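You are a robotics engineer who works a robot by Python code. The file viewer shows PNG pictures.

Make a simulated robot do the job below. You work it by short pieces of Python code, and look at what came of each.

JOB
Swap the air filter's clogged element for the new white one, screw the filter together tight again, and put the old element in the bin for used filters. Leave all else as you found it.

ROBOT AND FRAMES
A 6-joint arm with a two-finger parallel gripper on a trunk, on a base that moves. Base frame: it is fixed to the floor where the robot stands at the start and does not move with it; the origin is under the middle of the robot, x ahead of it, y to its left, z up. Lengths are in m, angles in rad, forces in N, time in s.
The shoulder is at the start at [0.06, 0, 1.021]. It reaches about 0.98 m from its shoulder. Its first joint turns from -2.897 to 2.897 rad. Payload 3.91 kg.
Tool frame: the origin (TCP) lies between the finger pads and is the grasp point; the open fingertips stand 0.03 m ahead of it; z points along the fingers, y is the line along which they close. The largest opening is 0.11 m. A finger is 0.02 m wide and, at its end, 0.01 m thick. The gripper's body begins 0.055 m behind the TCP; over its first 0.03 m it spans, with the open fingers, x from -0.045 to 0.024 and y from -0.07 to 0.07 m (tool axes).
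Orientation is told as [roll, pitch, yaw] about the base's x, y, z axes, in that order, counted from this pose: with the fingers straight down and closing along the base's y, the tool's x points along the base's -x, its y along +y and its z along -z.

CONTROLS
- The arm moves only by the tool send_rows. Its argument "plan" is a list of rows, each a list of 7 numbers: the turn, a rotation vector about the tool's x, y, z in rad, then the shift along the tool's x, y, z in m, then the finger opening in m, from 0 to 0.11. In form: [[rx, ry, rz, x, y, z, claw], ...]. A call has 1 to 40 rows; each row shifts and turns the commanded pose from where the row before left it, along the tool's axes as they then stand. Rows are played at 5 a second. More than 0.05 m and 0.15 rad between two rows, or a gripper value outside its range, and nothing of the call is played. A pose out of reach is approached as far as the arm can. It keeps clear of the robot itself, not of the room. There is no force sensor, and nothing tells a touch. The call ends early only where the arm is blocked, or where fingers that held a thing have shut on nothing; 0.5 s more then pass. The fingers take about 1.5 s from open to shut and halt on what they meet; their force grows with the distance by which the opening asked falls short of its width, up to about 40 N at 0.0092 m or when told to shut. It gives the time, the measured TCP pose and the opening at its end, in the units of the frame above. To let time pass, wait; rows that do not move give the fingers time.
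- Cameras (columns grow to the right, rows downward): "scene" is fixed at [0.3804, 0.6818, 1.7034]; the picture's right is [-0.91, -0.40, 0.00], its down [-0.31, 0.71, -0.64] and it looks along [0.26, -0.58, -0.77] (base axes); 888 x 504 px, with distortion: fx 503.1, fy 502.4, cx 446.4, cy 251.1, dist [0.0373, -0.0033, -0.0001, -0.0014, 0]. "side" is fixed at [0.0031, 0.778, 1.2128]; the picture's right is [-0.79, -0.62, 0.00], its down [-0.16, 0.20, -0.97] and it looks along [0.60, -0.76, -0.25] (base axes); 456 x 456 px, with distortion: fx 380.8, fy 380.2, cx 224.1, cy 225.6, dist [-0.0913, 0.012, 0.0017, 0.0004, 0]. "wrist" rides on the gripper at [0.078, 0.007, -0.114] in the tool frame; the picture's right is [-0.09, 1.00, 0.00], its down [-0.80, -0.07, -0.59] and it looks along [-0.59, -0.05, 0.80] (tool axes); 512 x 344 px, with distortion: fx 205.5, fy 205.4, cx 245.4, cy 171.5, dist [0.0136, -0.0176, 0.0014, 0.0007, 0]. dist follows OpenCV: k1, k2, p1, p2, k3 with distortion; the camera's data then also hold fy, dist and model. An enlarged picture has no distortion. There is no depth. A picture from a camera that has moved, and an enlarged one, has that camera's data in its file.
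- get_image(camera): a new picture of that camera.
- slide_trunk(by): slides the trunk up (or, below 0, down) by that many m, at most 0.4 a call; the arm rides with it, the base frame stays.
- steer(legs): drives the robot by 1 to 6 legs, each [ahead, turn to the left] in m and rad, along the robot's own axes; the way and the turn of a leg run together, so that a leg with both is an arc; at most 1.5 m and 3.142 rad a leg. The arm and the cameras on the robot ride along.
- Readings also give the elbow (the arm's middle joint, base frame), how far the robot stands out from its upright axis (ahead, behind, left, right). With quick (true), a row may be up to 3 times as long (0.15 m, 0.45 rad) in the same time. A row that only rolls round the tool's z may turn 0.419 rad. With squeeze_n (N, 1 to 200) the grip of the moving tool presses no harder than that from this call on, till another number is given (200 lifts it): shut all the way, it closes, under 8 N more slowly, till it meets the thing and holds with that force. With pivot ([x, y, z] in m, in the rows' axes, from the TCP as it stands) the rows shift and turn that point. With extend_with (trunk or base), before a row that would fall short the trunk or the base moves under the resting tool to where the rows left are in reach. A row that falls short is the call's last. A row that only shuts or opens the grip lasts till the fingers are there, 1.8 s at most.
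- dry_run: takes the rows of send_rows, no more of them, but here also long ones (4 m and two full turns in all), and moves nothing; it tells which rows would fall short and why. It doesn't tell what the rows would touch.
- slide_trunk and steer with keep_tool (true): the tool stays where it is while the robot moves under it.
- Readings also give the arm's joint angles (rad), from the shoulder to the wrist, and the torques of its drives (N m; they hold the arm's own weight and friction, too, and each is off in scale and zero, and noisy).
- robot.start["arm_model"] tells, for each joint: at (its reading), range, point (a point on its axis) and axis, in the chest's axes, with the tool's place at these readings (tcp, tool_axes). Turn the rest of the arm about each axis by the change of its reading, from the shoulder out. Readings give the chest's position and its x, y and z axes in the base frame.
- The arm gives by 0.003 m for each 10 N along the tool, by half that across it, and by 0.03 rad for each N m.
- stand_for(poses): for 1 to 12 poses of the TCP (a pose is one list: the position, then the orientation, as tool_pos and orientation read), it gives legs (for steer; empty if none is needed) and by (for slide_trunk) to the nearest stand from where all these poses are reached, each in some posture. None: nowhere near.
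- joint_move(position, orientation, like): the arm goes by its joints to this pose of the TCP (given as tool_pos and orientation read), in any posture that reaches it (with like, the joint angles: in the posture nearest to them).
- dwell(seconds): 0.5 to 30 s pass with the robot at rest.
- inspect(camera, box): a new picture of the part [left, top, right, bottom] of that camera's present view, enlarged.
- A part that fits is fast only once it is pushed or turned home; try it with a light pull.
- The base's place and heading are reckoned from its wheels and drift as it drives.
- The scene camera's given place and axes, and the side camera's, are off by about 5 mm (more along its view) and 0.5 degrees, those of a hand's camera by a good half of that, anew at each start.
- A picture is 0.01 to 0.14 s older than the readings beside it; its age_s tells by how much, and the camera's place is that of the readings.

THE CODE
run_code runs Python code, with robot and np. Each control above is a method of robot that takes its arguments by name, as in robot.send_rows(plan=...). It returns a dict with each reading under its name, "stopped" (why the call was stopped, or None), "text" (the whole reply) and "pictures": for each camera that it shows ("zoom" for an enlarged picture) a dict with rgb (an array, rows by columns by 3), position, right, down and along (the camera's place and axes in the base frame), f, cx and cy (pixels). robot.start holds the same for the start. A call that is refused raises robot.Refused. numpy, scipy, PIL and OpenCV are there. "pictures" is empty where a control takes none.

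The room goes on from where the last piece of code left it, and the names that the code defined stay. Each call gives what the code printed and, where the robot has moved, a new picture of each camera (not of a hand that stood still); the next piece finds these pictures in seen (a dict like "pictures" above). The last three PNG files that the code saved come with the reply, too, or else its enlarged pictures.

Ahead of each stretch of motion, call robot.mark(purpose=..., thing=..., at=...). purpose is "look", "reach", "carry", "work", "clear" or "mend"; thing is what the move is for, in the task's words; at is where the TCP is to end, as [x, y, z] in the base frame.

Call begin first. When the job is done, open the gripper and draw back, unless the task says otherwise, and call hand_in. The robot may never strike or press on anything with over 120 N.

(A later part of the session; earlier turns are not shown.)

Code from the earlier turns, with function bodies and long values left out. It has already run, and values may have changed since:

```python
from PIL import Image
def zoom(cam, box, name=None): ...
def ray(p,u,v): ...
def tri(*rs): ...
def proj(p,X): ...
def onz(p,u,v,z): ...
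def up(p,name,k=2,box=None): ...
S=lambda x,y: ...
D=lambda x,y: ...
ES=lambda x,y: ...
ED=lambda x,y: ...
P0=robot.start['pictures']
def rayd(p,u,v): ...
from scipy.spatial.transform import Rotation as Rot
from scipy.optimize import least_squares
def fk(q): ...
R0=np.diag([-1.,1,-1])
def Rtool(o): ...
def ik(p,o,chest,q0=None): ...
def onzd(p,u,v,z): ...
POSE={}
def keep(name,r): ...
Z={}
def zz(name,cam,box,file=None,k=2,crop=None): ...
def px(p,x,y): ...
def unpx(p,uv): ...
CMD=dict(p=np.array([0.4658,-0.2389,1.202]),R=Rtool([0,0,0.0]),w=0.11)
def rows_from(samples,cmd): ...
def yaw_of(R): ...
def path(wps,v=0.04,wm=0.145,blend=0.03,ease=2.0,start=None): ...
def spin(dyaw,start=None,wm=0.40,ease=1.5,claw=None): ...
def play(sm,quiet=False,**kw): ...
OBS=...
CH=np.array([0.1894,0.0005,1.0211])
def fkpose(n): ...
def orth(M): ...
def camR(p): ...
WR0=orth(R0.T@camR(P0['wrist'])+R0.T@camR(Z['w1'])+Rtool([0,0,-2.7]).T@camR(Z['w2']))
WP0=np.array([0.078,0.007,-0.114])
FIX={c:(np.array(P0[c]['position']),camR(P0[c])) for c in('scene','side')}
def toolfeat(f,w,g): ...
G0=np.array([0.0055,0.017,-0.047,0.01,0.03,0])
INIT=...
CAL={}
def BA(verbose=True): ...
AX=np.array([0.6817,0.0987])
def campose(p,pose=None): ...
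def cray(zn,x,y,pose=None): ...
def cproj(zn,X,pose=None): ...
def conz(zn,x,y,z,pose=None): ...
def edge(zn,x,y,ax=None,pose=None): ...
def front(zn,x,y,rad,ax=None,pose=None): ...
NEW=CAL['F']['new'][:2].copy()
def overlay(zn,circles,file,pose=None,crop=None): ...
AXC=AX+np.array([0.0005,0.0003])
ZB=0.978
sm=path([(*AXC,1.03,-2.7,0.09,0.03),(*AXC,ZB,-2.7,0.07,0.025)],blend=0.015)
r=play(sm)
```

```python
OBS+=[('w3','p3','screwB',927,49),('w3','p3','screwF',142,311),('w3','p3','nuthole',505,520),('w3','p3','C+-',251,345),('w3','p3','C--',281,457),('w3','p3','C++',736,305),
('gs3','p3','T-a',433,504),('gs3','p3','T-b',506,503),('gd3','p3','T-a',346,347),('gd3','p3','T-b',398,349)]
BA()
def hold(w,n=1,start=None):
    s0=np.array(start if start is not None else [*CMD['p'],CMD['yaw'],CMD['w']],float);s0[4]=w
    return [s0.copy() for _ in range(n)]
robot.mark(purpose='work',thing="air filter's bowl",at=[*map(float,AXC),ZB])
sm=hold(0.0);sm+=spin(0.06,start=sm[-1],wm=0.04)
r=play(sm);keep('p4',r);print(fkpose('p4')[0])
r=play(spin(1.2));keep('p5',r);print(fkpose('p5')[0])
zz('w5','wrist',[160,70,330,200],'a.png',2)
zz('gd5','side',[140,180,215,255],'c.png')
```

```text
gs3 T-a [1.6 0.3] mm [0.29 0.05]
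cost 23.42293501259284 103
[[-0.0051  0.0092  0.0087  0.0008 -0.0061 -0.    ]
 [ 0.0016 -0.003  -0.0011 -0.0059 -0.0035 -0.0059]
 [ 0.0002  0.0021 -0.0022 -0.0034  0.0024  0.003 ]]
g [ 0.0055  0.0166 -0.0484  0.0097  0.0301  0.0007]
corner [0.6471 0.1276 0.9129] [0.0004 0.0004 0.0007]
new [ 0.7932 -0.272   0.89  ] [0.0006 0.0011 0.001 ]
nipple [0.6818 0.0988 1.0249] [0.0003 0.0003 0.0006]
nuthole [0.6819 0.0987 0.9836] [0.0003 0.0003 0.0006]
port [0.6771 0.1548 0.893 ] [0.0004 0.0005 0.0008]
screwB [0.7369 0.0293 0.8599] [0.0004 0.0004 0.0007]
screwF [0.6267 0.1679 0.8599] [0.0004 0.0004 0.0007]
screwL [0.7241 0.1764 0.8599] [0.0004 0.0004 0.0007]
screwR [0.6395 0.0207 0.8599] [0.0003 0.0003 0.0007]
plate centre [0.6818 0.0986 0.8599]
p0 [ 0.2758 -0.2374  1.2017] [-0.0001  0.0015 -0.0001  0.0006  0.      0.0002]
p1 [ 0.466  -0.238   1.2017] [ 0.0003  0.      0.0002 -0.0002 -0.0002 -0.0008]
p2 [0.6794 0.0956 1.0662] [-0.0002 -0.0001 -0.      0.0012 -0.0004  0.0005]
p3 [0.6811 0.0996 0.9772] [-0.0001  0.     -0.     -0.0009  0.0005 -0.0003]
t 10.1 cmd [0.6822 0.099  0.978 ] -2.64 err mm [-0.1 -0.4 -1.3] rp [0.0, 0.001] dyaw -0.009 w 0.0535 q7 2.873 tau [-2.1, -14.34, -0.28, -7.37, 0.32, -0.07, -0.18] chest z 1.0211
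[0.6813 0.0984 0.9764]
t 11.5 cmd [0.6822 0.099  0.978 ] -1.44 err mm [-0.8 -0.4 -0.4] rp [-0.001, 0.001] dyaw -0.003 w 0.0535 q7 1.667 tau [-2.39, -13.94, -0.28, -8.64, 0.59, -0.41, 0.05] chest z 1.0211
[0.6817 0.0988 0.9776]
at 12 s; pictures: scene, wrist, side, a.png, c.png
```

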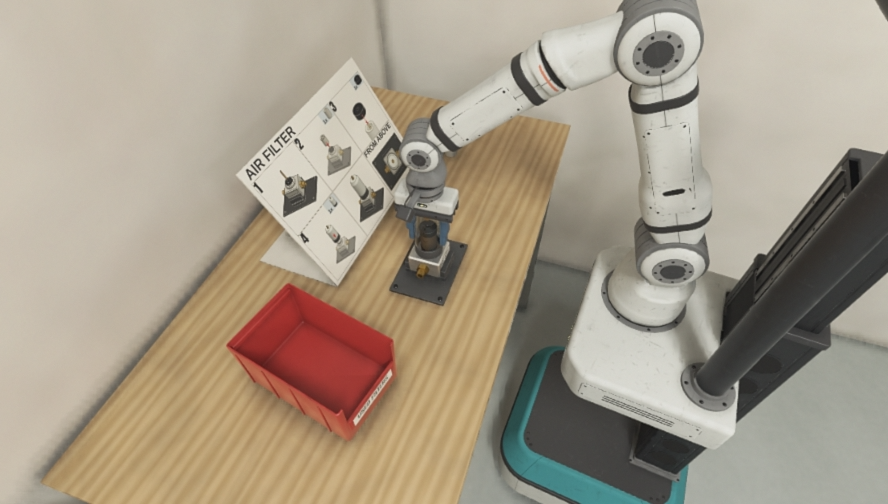

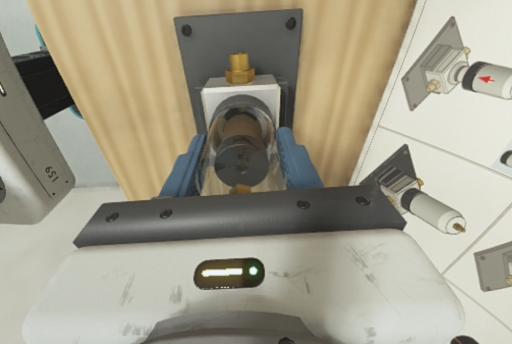

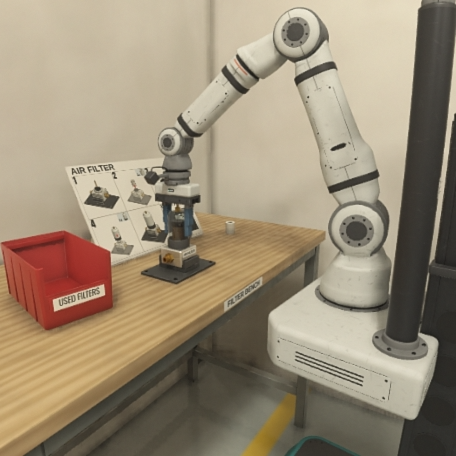

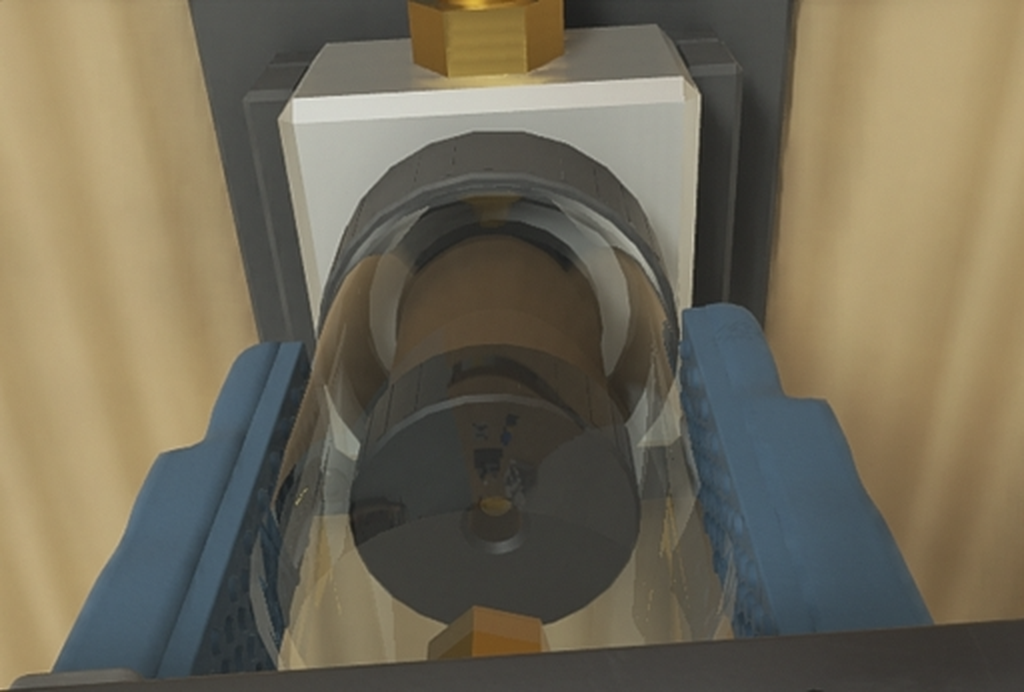

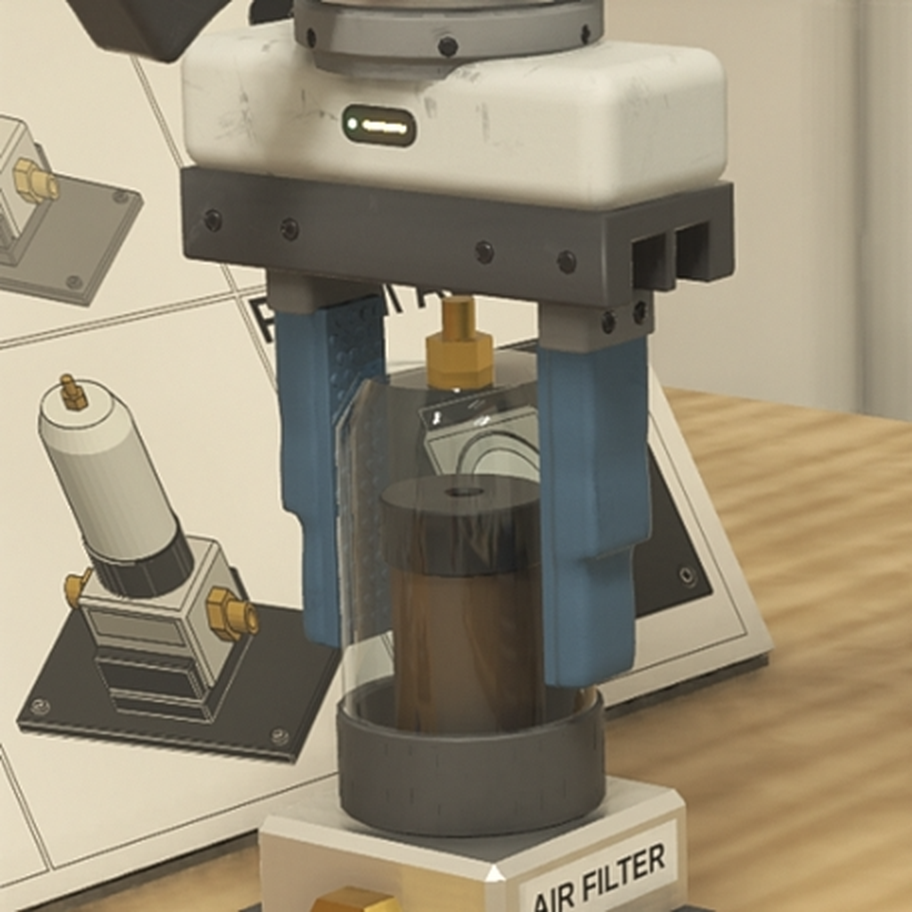

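```python
def screw(dyaw,dz,start=None,wm=0.40,ease=1.5):
    s0=np.array(start if start is not None else [*CMD['p'],CMD['yaw'],CMD['w']],float)
    e=s0.copy();e[3]+=dyaw;e[2]+=dz
    return path([e],wm=wm,ease=ease,start=s0)
def screw2(dyaw,dz,start=None,wm=0.40):
    # the shift goes into the slow first and last rows; the rows between only roll
    s=np.array(start if start is not None else [*CMD['p'],CMD['yaw'],CMD['w']],float);sg=np.sign(dyaw);out=[]
    mid=abs(dyaw)-0.28;n=int(np.ceil(mid/wm))
    for a,b in [(0.14,dz/2)]+[(mid/n,0)]*n+[(0.14,dz/2)]:
        s=s.copy();s[3]+=sg*a;s[2]+=b;out.append(s)
    return out
try:
    r=play(screw(4.58,0.003));HELIX=True
except robot.Refused as e:
    print('refused',e);HELIX=False
    r=play(screw2(4.58,0.003))
keep('p6',r);print(fkpose('p6')[0])
zz('w6','wrist',[160,70,330,200],'a.png',2)
zz('gd6','side',[140,180,215,255],'c.png')
```

```text
t 14.5 cmd [0.6822 0.099  0.981 ] 3.14 err mm [ 0.5 -1.5 -1.8] rp [0.002, 0.001] dyaw 0.003 w 0.0535 q7 -2.918 tau [-1.92, -15.36, -0.07, -8.29, 0.48, -0.07, 0.04] chest z 1.0211
[0.6813 0.0989 0.9798]
at 15 s; pictures: scene, wrist, side, a.png, c.png
```

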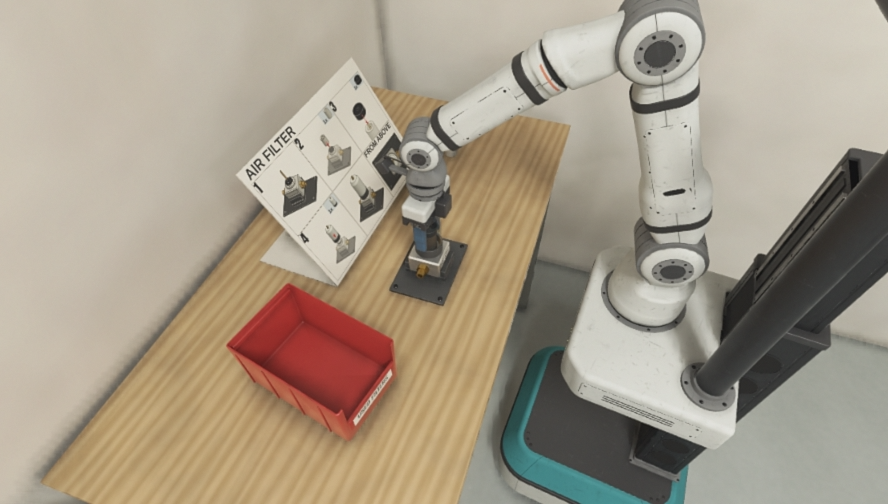

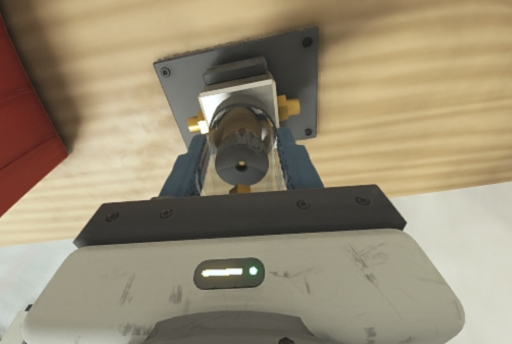

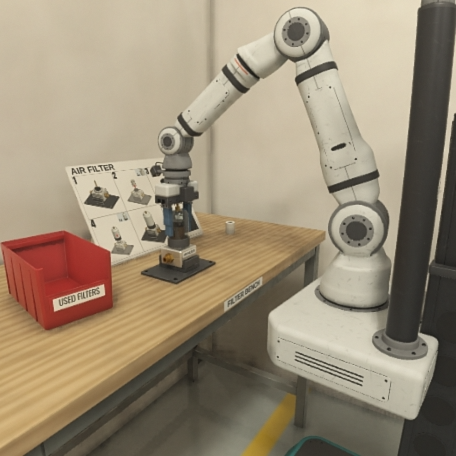

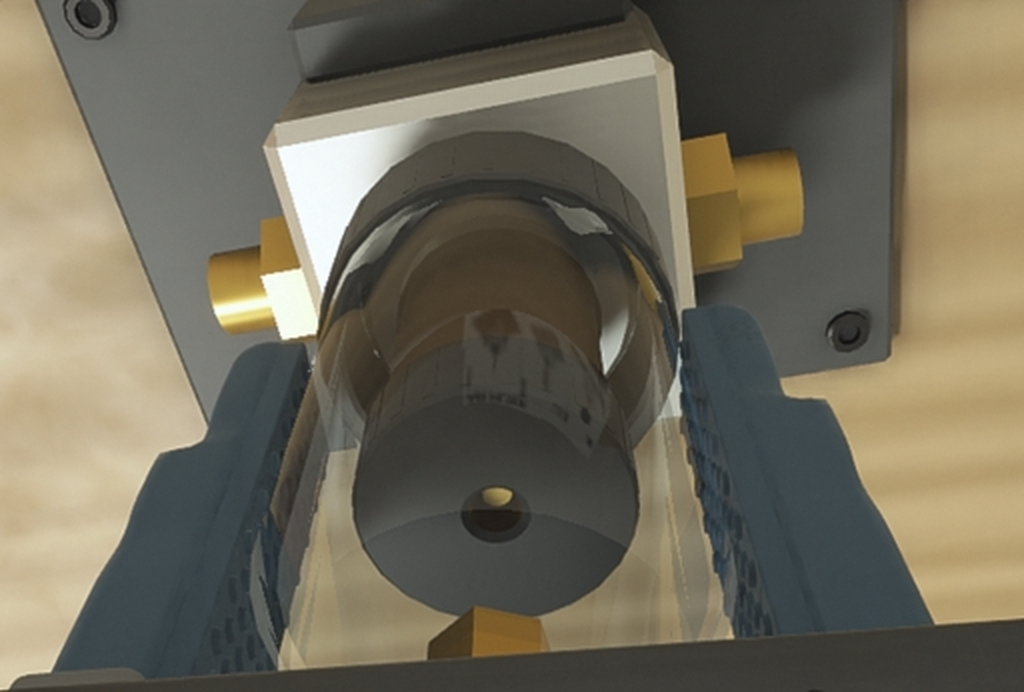

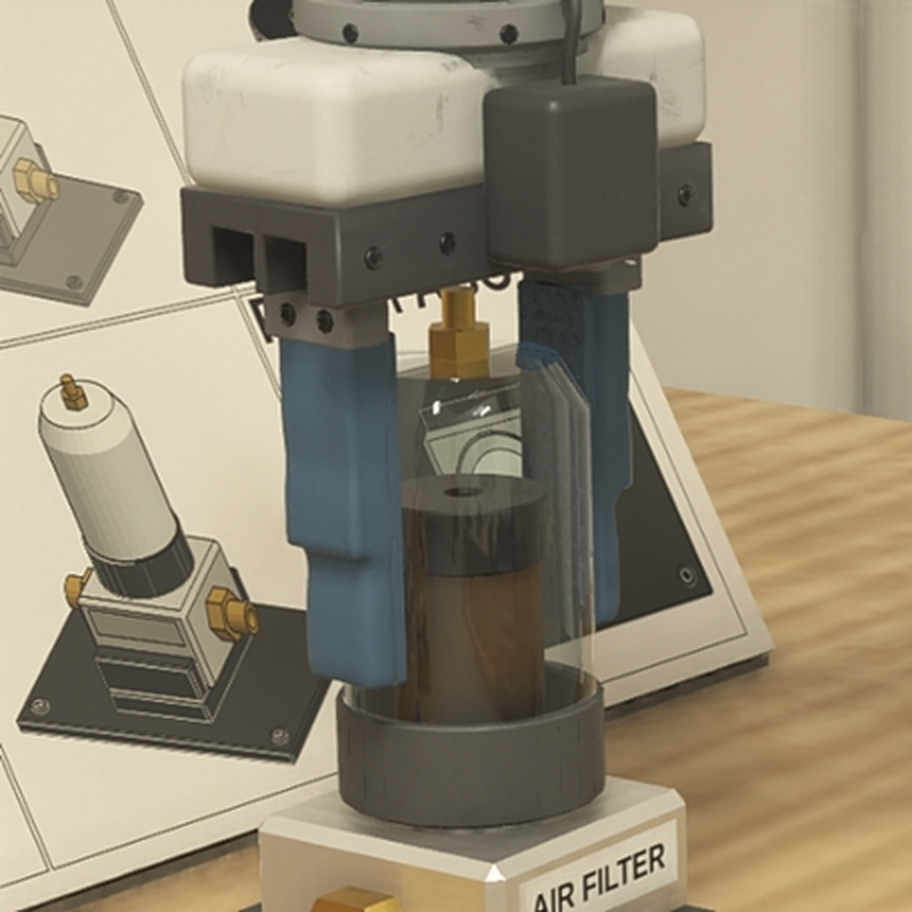

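```python
OBS+=[('w6','p6','screwL',90,13),('w6','p6','screwR',848,330),('w6','p6','nuthole',496,515),('gd6','p6','T-a',287,315),('gd6','p6','T-b',324,321),('gd5','p5','T-a',608,321),('gd5','p5','T-b',640,313),('w5','p5','nuthole',495,522)]
PB=0.003
sm=hold(0.068);sm+=spin(-5.84,start=sm[-1]);sm+=hold(0.0,start=sm[-1])
r=play(sm);keep('p7a',r);print(fkpose('p7a')[0])
r=play(screw(5.84,PB*5.84/2/np.pi+0.0015));keep('p7',r);print(fkpose('p7')[0])
zz('w7','wrist',[160,70,330,200],'a.png',2)
zz('gd7','side',[140,180,215,255],'c.png')
```

```text
t 20.1 cmd [0.6822 0.099  0.981 ] -2.7 err mm [-0.1  0.3  0.3] rp [-0.002, -0.004] dyaw -0.005 w 0.0528 q7 2.927 tau [-2.11, -14.55, -0.22, -7.47, 0.53, -0.08, 0.11] chest z 1.0211
[0.6827 0.099  0.9812]
t 23.9 cmd [0.6822 0.099  0.9853] 3.14 err mm [-0.2 -0.3 -2.7] rp [-0.001, -0.004] dyaw 0.003 w 0.0528 q7 -2.922 tau [-1.03, -15.32, -0.31, -7.57, 0.36, 0.34, 0.14] chest z 1.0211
[0.6823 0.0986 0.9837]
at 24 s; pictures: scene, wrist, side, a.png, c.png
```

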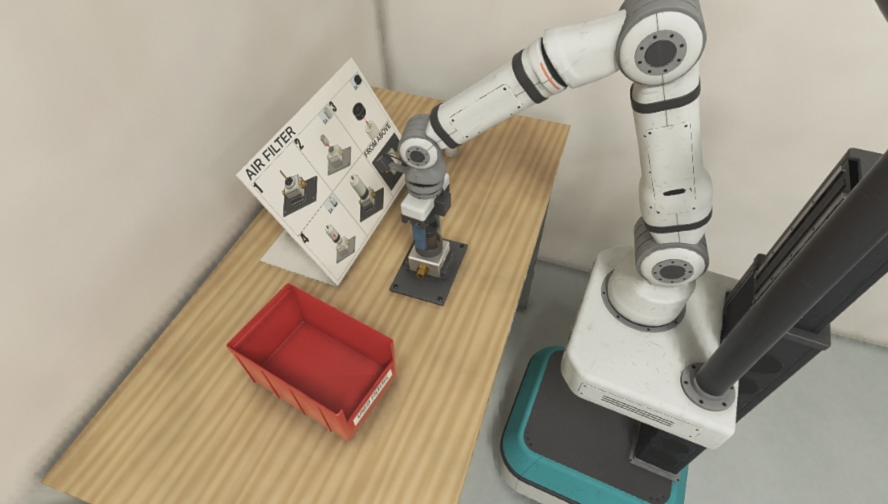

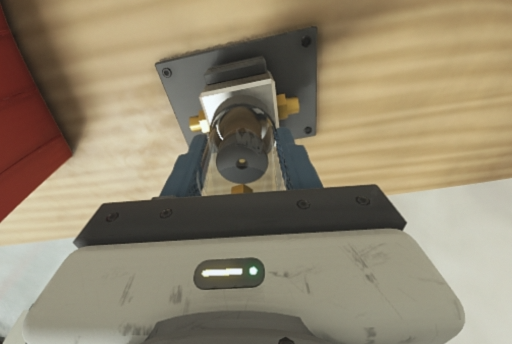

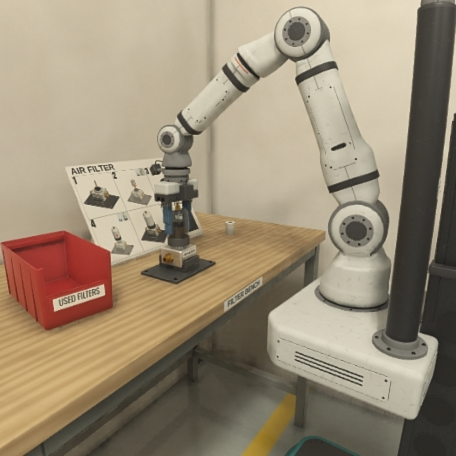

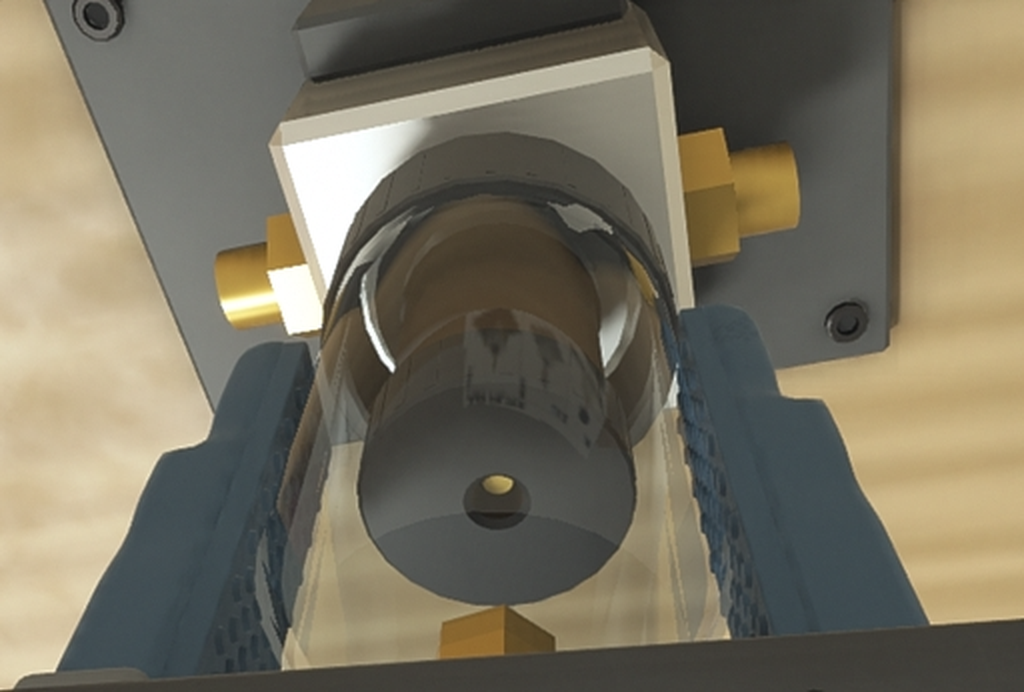

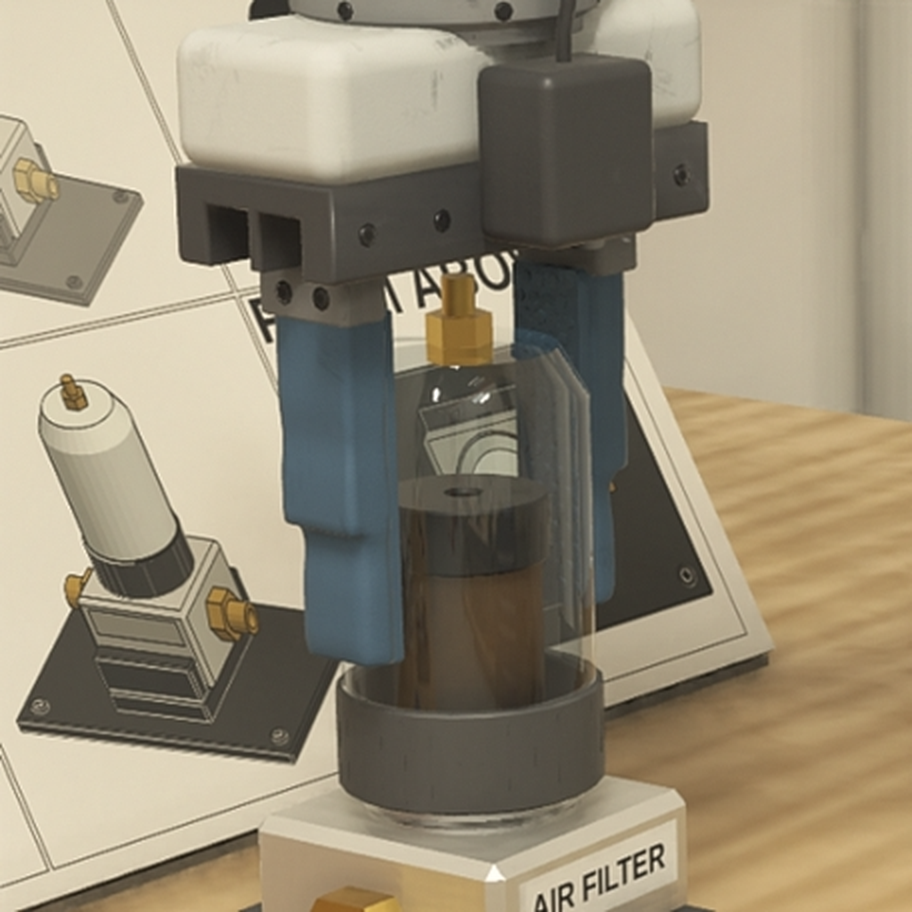

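```python
print([front(n,472,y,.029) for n,y in [('gd3',838),('gd5',835.5),('gd6',826),('gd7',812)]])
robot.mark(purpose='carry',thing="air filter's bowl",at=[0.62,-0.09,0.915])
r=play(path([(*AXC,CMD['p'][2]+0.003,CMD['yaw'],0.0,0.002)]));keep('p8',r);print(fkpose('p8')[0])
zz('gd8','side',[140,180,215,255],'c.png')
```

```text
[0.9157, 0.9163, 0.9184, 0.9215]
t 24.7 cmd [0.6822 0.099  0.9883] 3.14 err mm [-0.2 -0.3 -5.7] rp [-0.001, -0.004] dyaw 0.004 w 0.0528 q7 -2.922 tau [-1.74, -19.24, -0.28, -9.49, 0.35, 0.35, 0.11] chest z 1.0218
[0.682  0.0986 0.985 ]
at 25 s; pictures: scene, wrist, side, c.png
```

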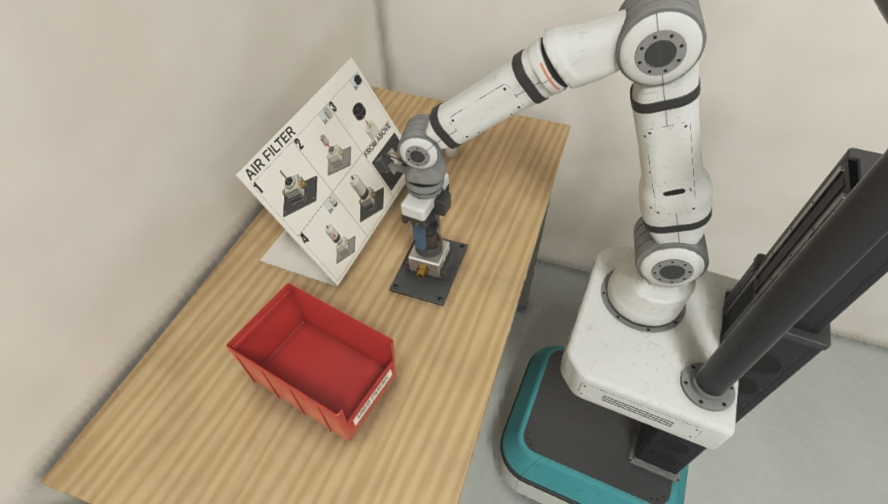

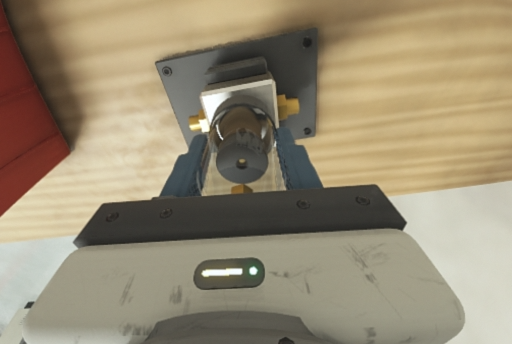

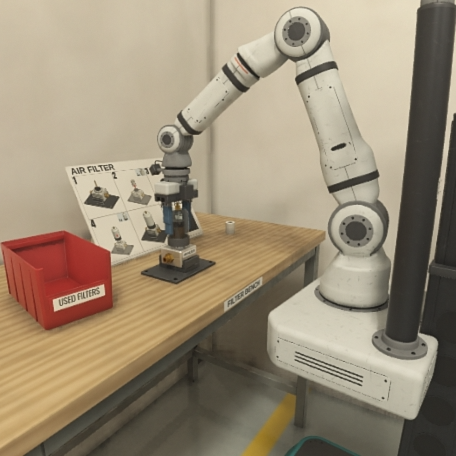

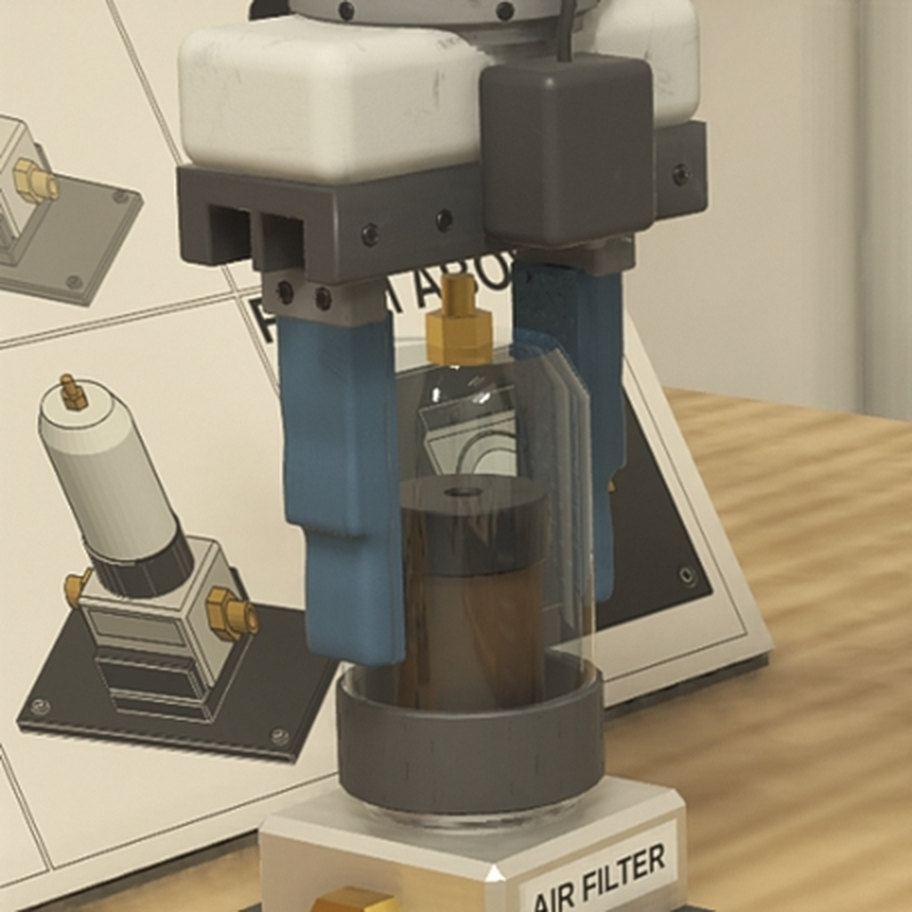

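```python
robot.mark(purpose='work',thing="air filter's bowl",at=[*map(float,AXC),0.988])
sm=hold(0.068);sm+=screw(-5.84,0.9836-CMD['p'][2],start=sm[-1]);sm+=hold(0.0,start=sm[-1])
r=play(sm);keep('p9a',r);print(fkpose('p9a')[0])
zz('gd9a','side',[140,180,215,255],'a.png')
r=play(screw(2.7,PB*2.7/2/np.pi+0.003));keep('p9',r);print(fkpose('p9')[0])
zz('gd9','side',[140,180,215,255],'c.png')
```

```text
t 30.4 cmd [0.6822 0.099  0.9836] -2.7 err mm [-0.2  0.2 -1.3] rp [-0.002, -0.003] dyaw 0.001 w 0.0536 q7 2.927 tau [-2.0, -14.47, -0.2, -7.52, 0.55, -0.07, 0.07] chest z 1.0214
[0.6825 0.0995 0.9838]
t 32.6 cmd [0.6822 0.099  0.9879] 0.0 err mm [-0.4  0.1  0. ] rp [-0.001, 0.0] dyaw 0.001 w 0.0536 q7 0.225 tau [-0.25, -14.55, 0.01, -7.68, 0.1, -0.14, 0.17] chest z 1.0214
[0.6819 0.0991 0.9872]
at 33 s; pictures: scene, wrist, side, a.png, c.png
```

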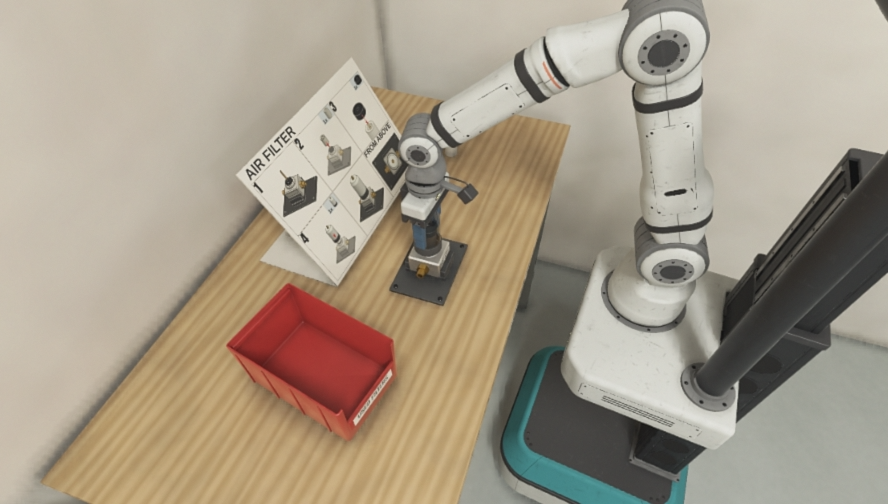

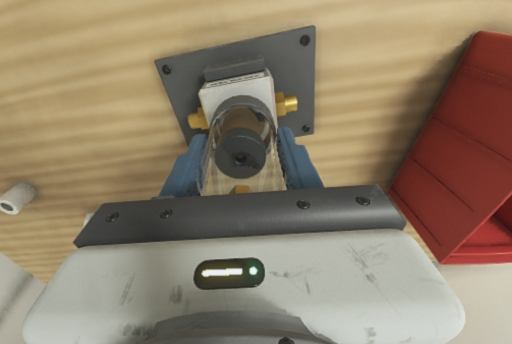

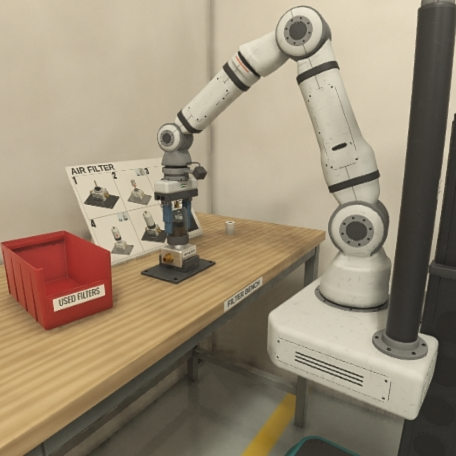

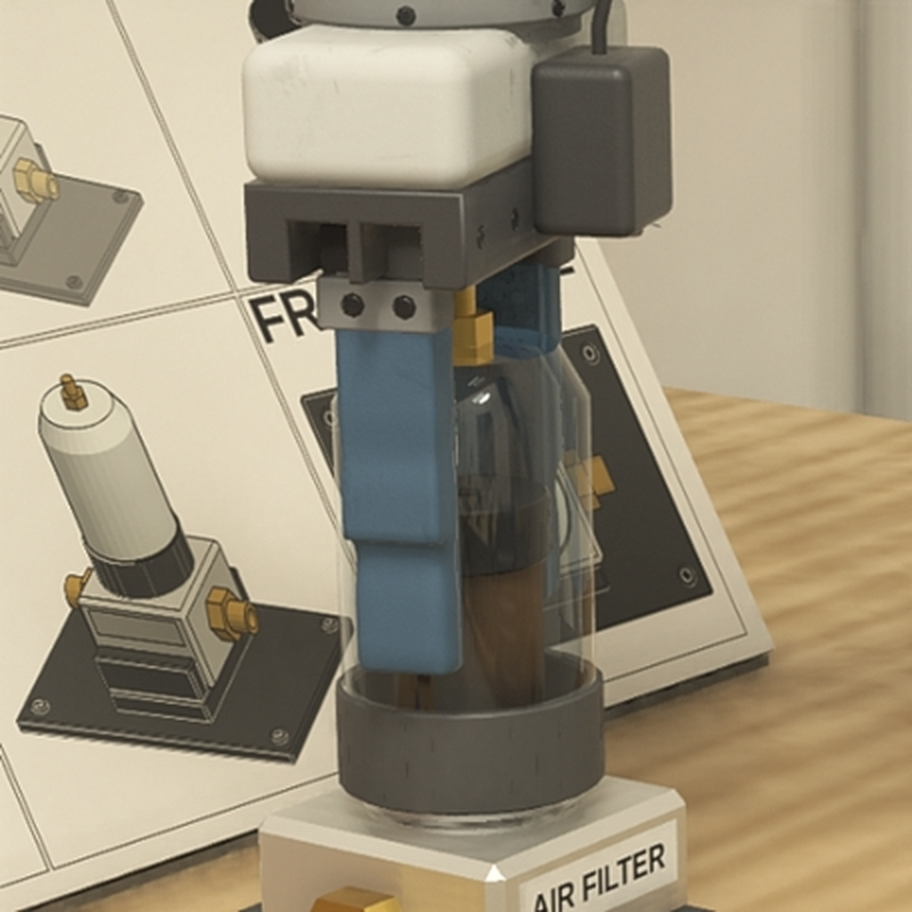

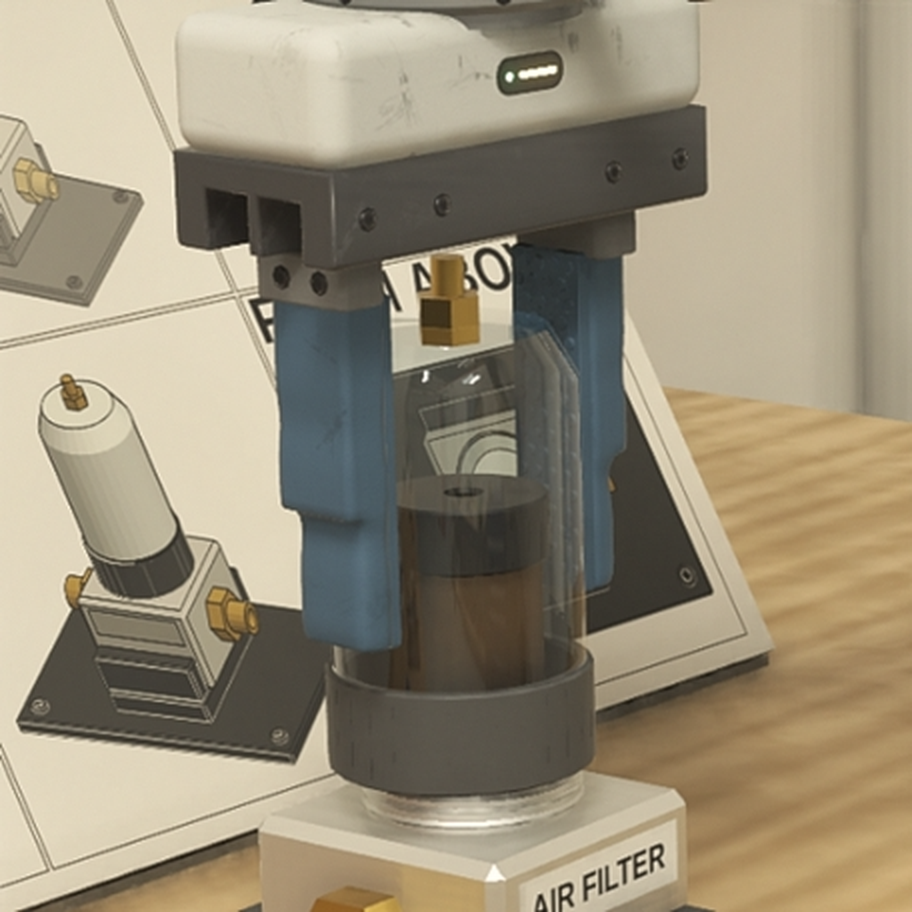

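```python
print(front('gd9',462,793.5,.029,AX+[0.0018,0.001]))
OBS+=[('gd9','p9','T+a',280,276),('gd9','p9','T+b',318,283),('gd9a','p9a','T-a',351,305),('gd9a','p9a','T-b',404,307)]
BP=np.array([0.60,-0.19])
robot.mark(purpose='carry',thing="air filter's bowl",at=[*map(float,BP),0.9125])
sm=path([(0.681,0.0985,1.09,-0.15,0,0.03),(0.615,-0.13,1.07,-1.1,0,0.045),(*BP,0.99,-1.3,0,0.04),(*BP,0.925,-1.3,0,0.03),(*BP,0.9125,-1.3,0,0.008)],blend=0.03)
print(len(sm));print(np.array(sm)[:9])
r=play(sm);keep('p10',r);print(fkpose('p10')[0])
def zat(name,cam,X,half,file,k=2,pose=None):
    if cam=='wrist':
        p=robot.get_image(camera='wrist')['pictures']['wrist']
    else: p=P0[cam]
    uv=proj(p,X);z=(np.array(X)-p['position'])@p['along'];h=half*p['f']/z
    H,W=p['rgb'].shape[:2]
    return zz(name,cam,[max(0,uv[0]-h),max(0,uv[1]-h),min(W-1,uv[0]+h),min(H-1,uv[1]+h)],file,k)
zat('gd10','side',[*BP,0.91],0.09,'a.png')
zat('fs10','scene',[*AX,0.95],0.06,'b.png')
zat('fd10','side',[*AX,0.95],0.06,'c.png')
```

```text
0.9254
18
[[ 0.6821  0.099   0.9952 -0.0108  0.    ]
 [ 0.6819  0.0989  1.0172 -0.0431  0.    ]
 [ 0.6815  0.0987  1.0466 -0.0862  0.    ]
 [ 0.6802  0.0953  1.0766 -0.1445  0.    ]
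 [ 0.6717  0.0663  1.0872 -0.2838  0.    ]
 [ 0.6619  0.0322  1.0842 -0.4256  0.    ]
 [ 0.652  -0.0019  1.0812 -0.5674  0.    ]
 [ 0.6422 -0.036   1.0782 -0.7092  0.    ]
 [ 0.6323 -0.0701  1.0752 -0.851   0.    ]]
t 36.7 cmd [ 0.6    -0.19    0.9125] -1.3 err mm [-0.9  0.4  0. ] rp [0.002, 0.003] dyaw 0.0 w 0.0536 q7 0.798 tau [-0.6, -14.97, -0.33, -6.68, 0.07, 0.04, 0.1] chest z 1.0214
[ 0.5996 -0.1888  0.9134]
at 37 s; pictures: scene, wrist, side, a.png, b.png, c.png
```

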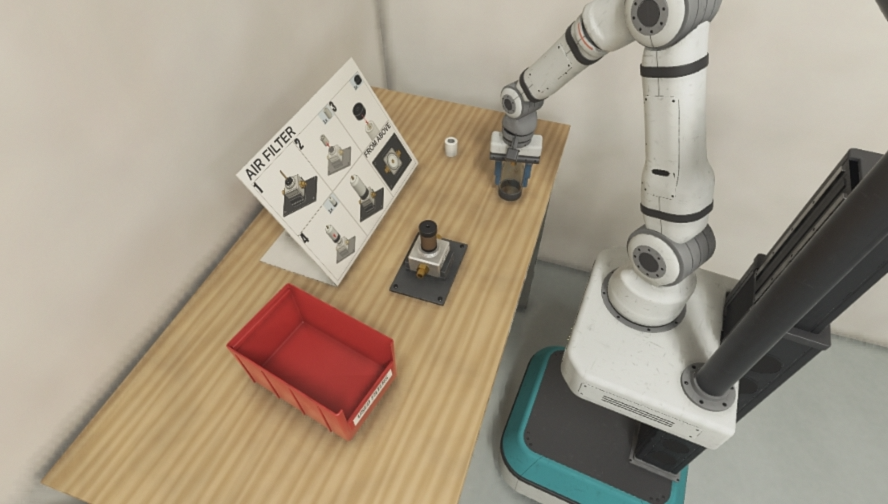

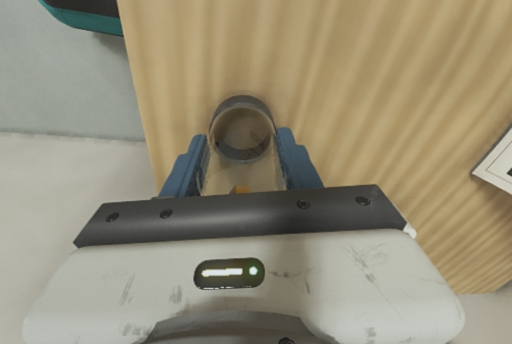

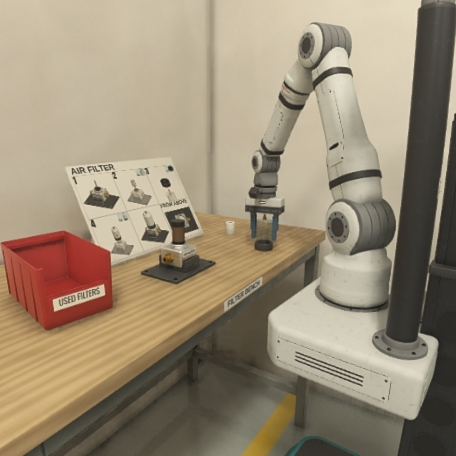

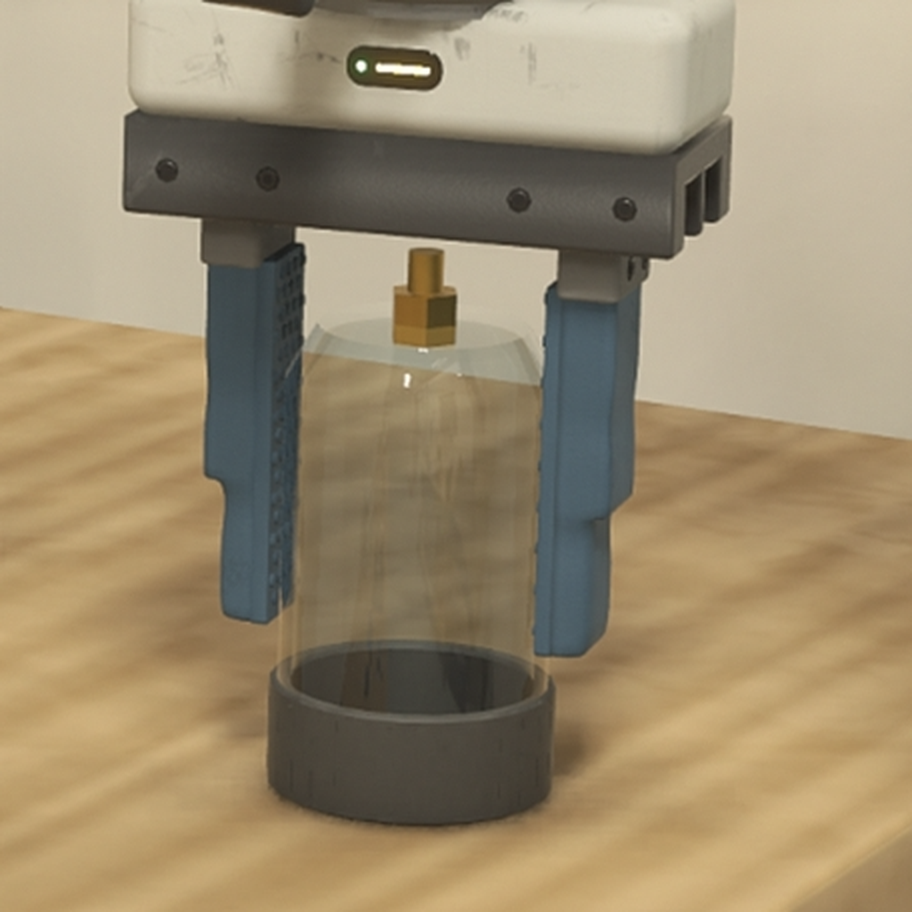

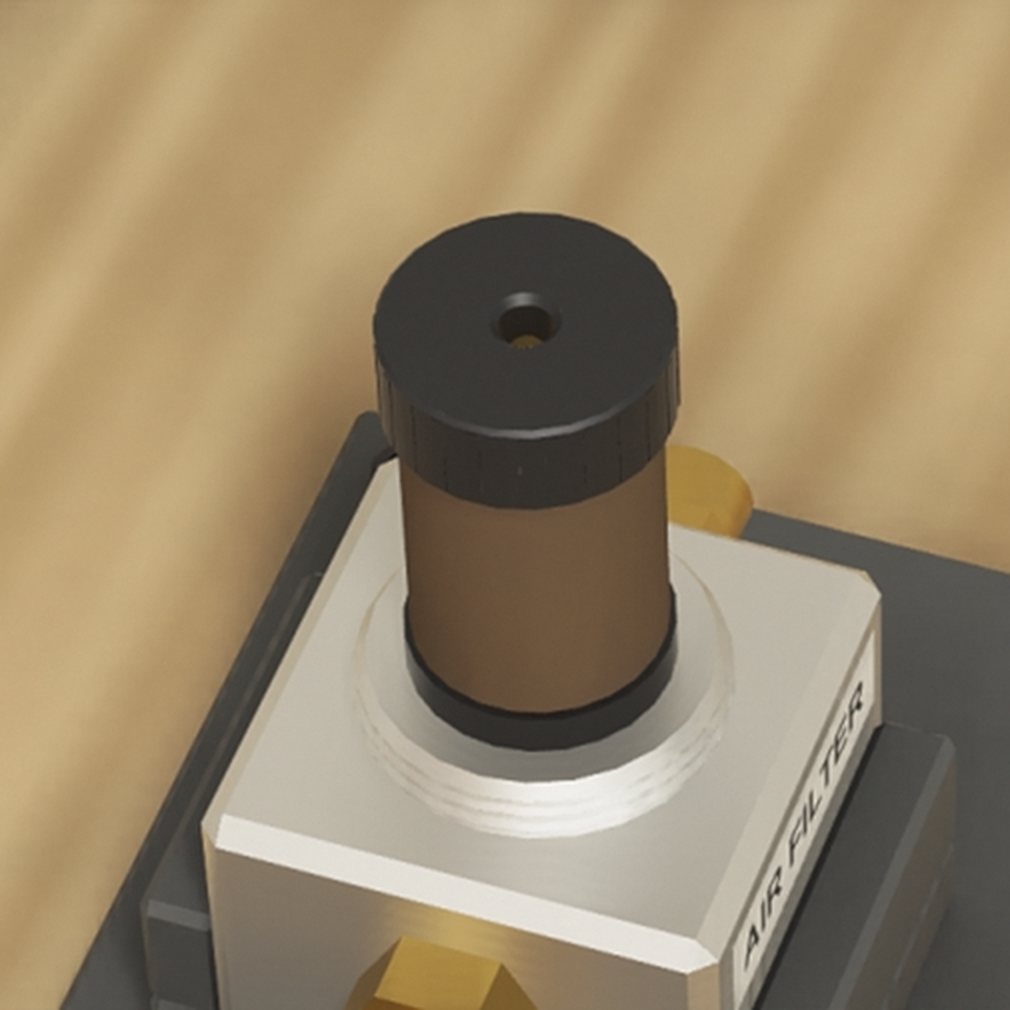

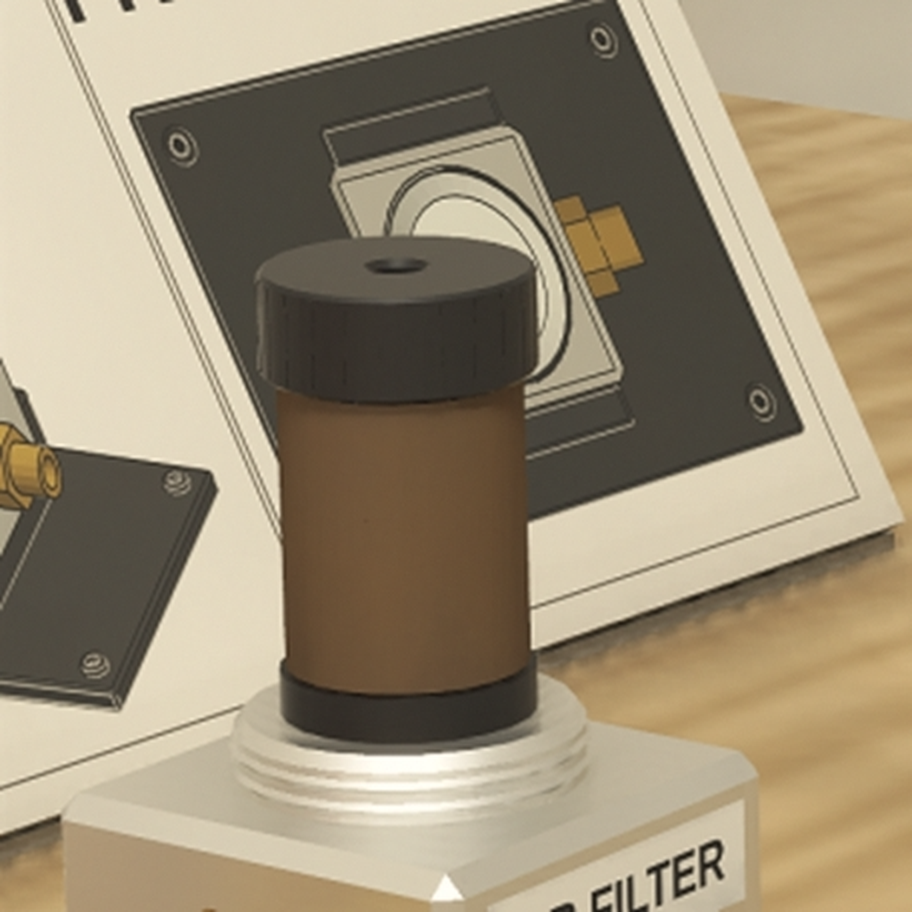

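```python
OBS+=[('fs10',None,'nuthole',525,320),('fd10',None,'nuthole',397,266)]
AXC=np.array([0.6818,0.0984])
ZN=1.001
robot.mark(purpose='clear',thing="air filter's bowl",at=[*map(float,BP),1.01])
r=play(hold(0.078))
robot.mark(purpose='reach',thing="nut that holds the element",at=[*map(float,AXC),ZN])
sm=path([(*BP,1.035,-1.45,0.078,0.04),(0.675,0.075,1.06,-2.6,0.056,0.045),(*AXC,1.03,-2.7,0.054,0.03),(*AXC,ZN,-2.7,0.054,0.018)],blend=0.03)
r=play(sm);keep('p11',r);print(fkpose('p11')[0])
zz('w11','wrist',[160,20,330,190],'a.png',3,(85,0,430,344))
zat('gs11','scene',[*AX,1.0],0.07,'b.png')
zat('gd11','side',[*AX,1.0],0.07,'c.png')
```

```text
t 37.4 cmd [ 0.6    -0.19    0.9125] -1.3 err mm [-0.8  0.5 -0.2] rp [0.002, 0.003] dyaw 0.0 w 0.0778 q7 0.798 tau [-0.6, -13.78, -0.11, -6.31, 0.12, -0.06, 0.1] chest z 1.0214
t 41.0 cmd [0.6818 0.0984 1.001 ] -2.7 err mm [-1.9 -0.1 -0.1] rp [-0.004, -0.001] dyaw 0.0 w 0.0536 q7 2.92 tau [-0.07, -14.31, -0.08, -7.71, 0.17, -0.15, 0.06] chest z 1.0214
[0.6814 0.0984 1.0012]
at 41 s; pictures: scene, wrist, side, a.png, b.png, c.png
```

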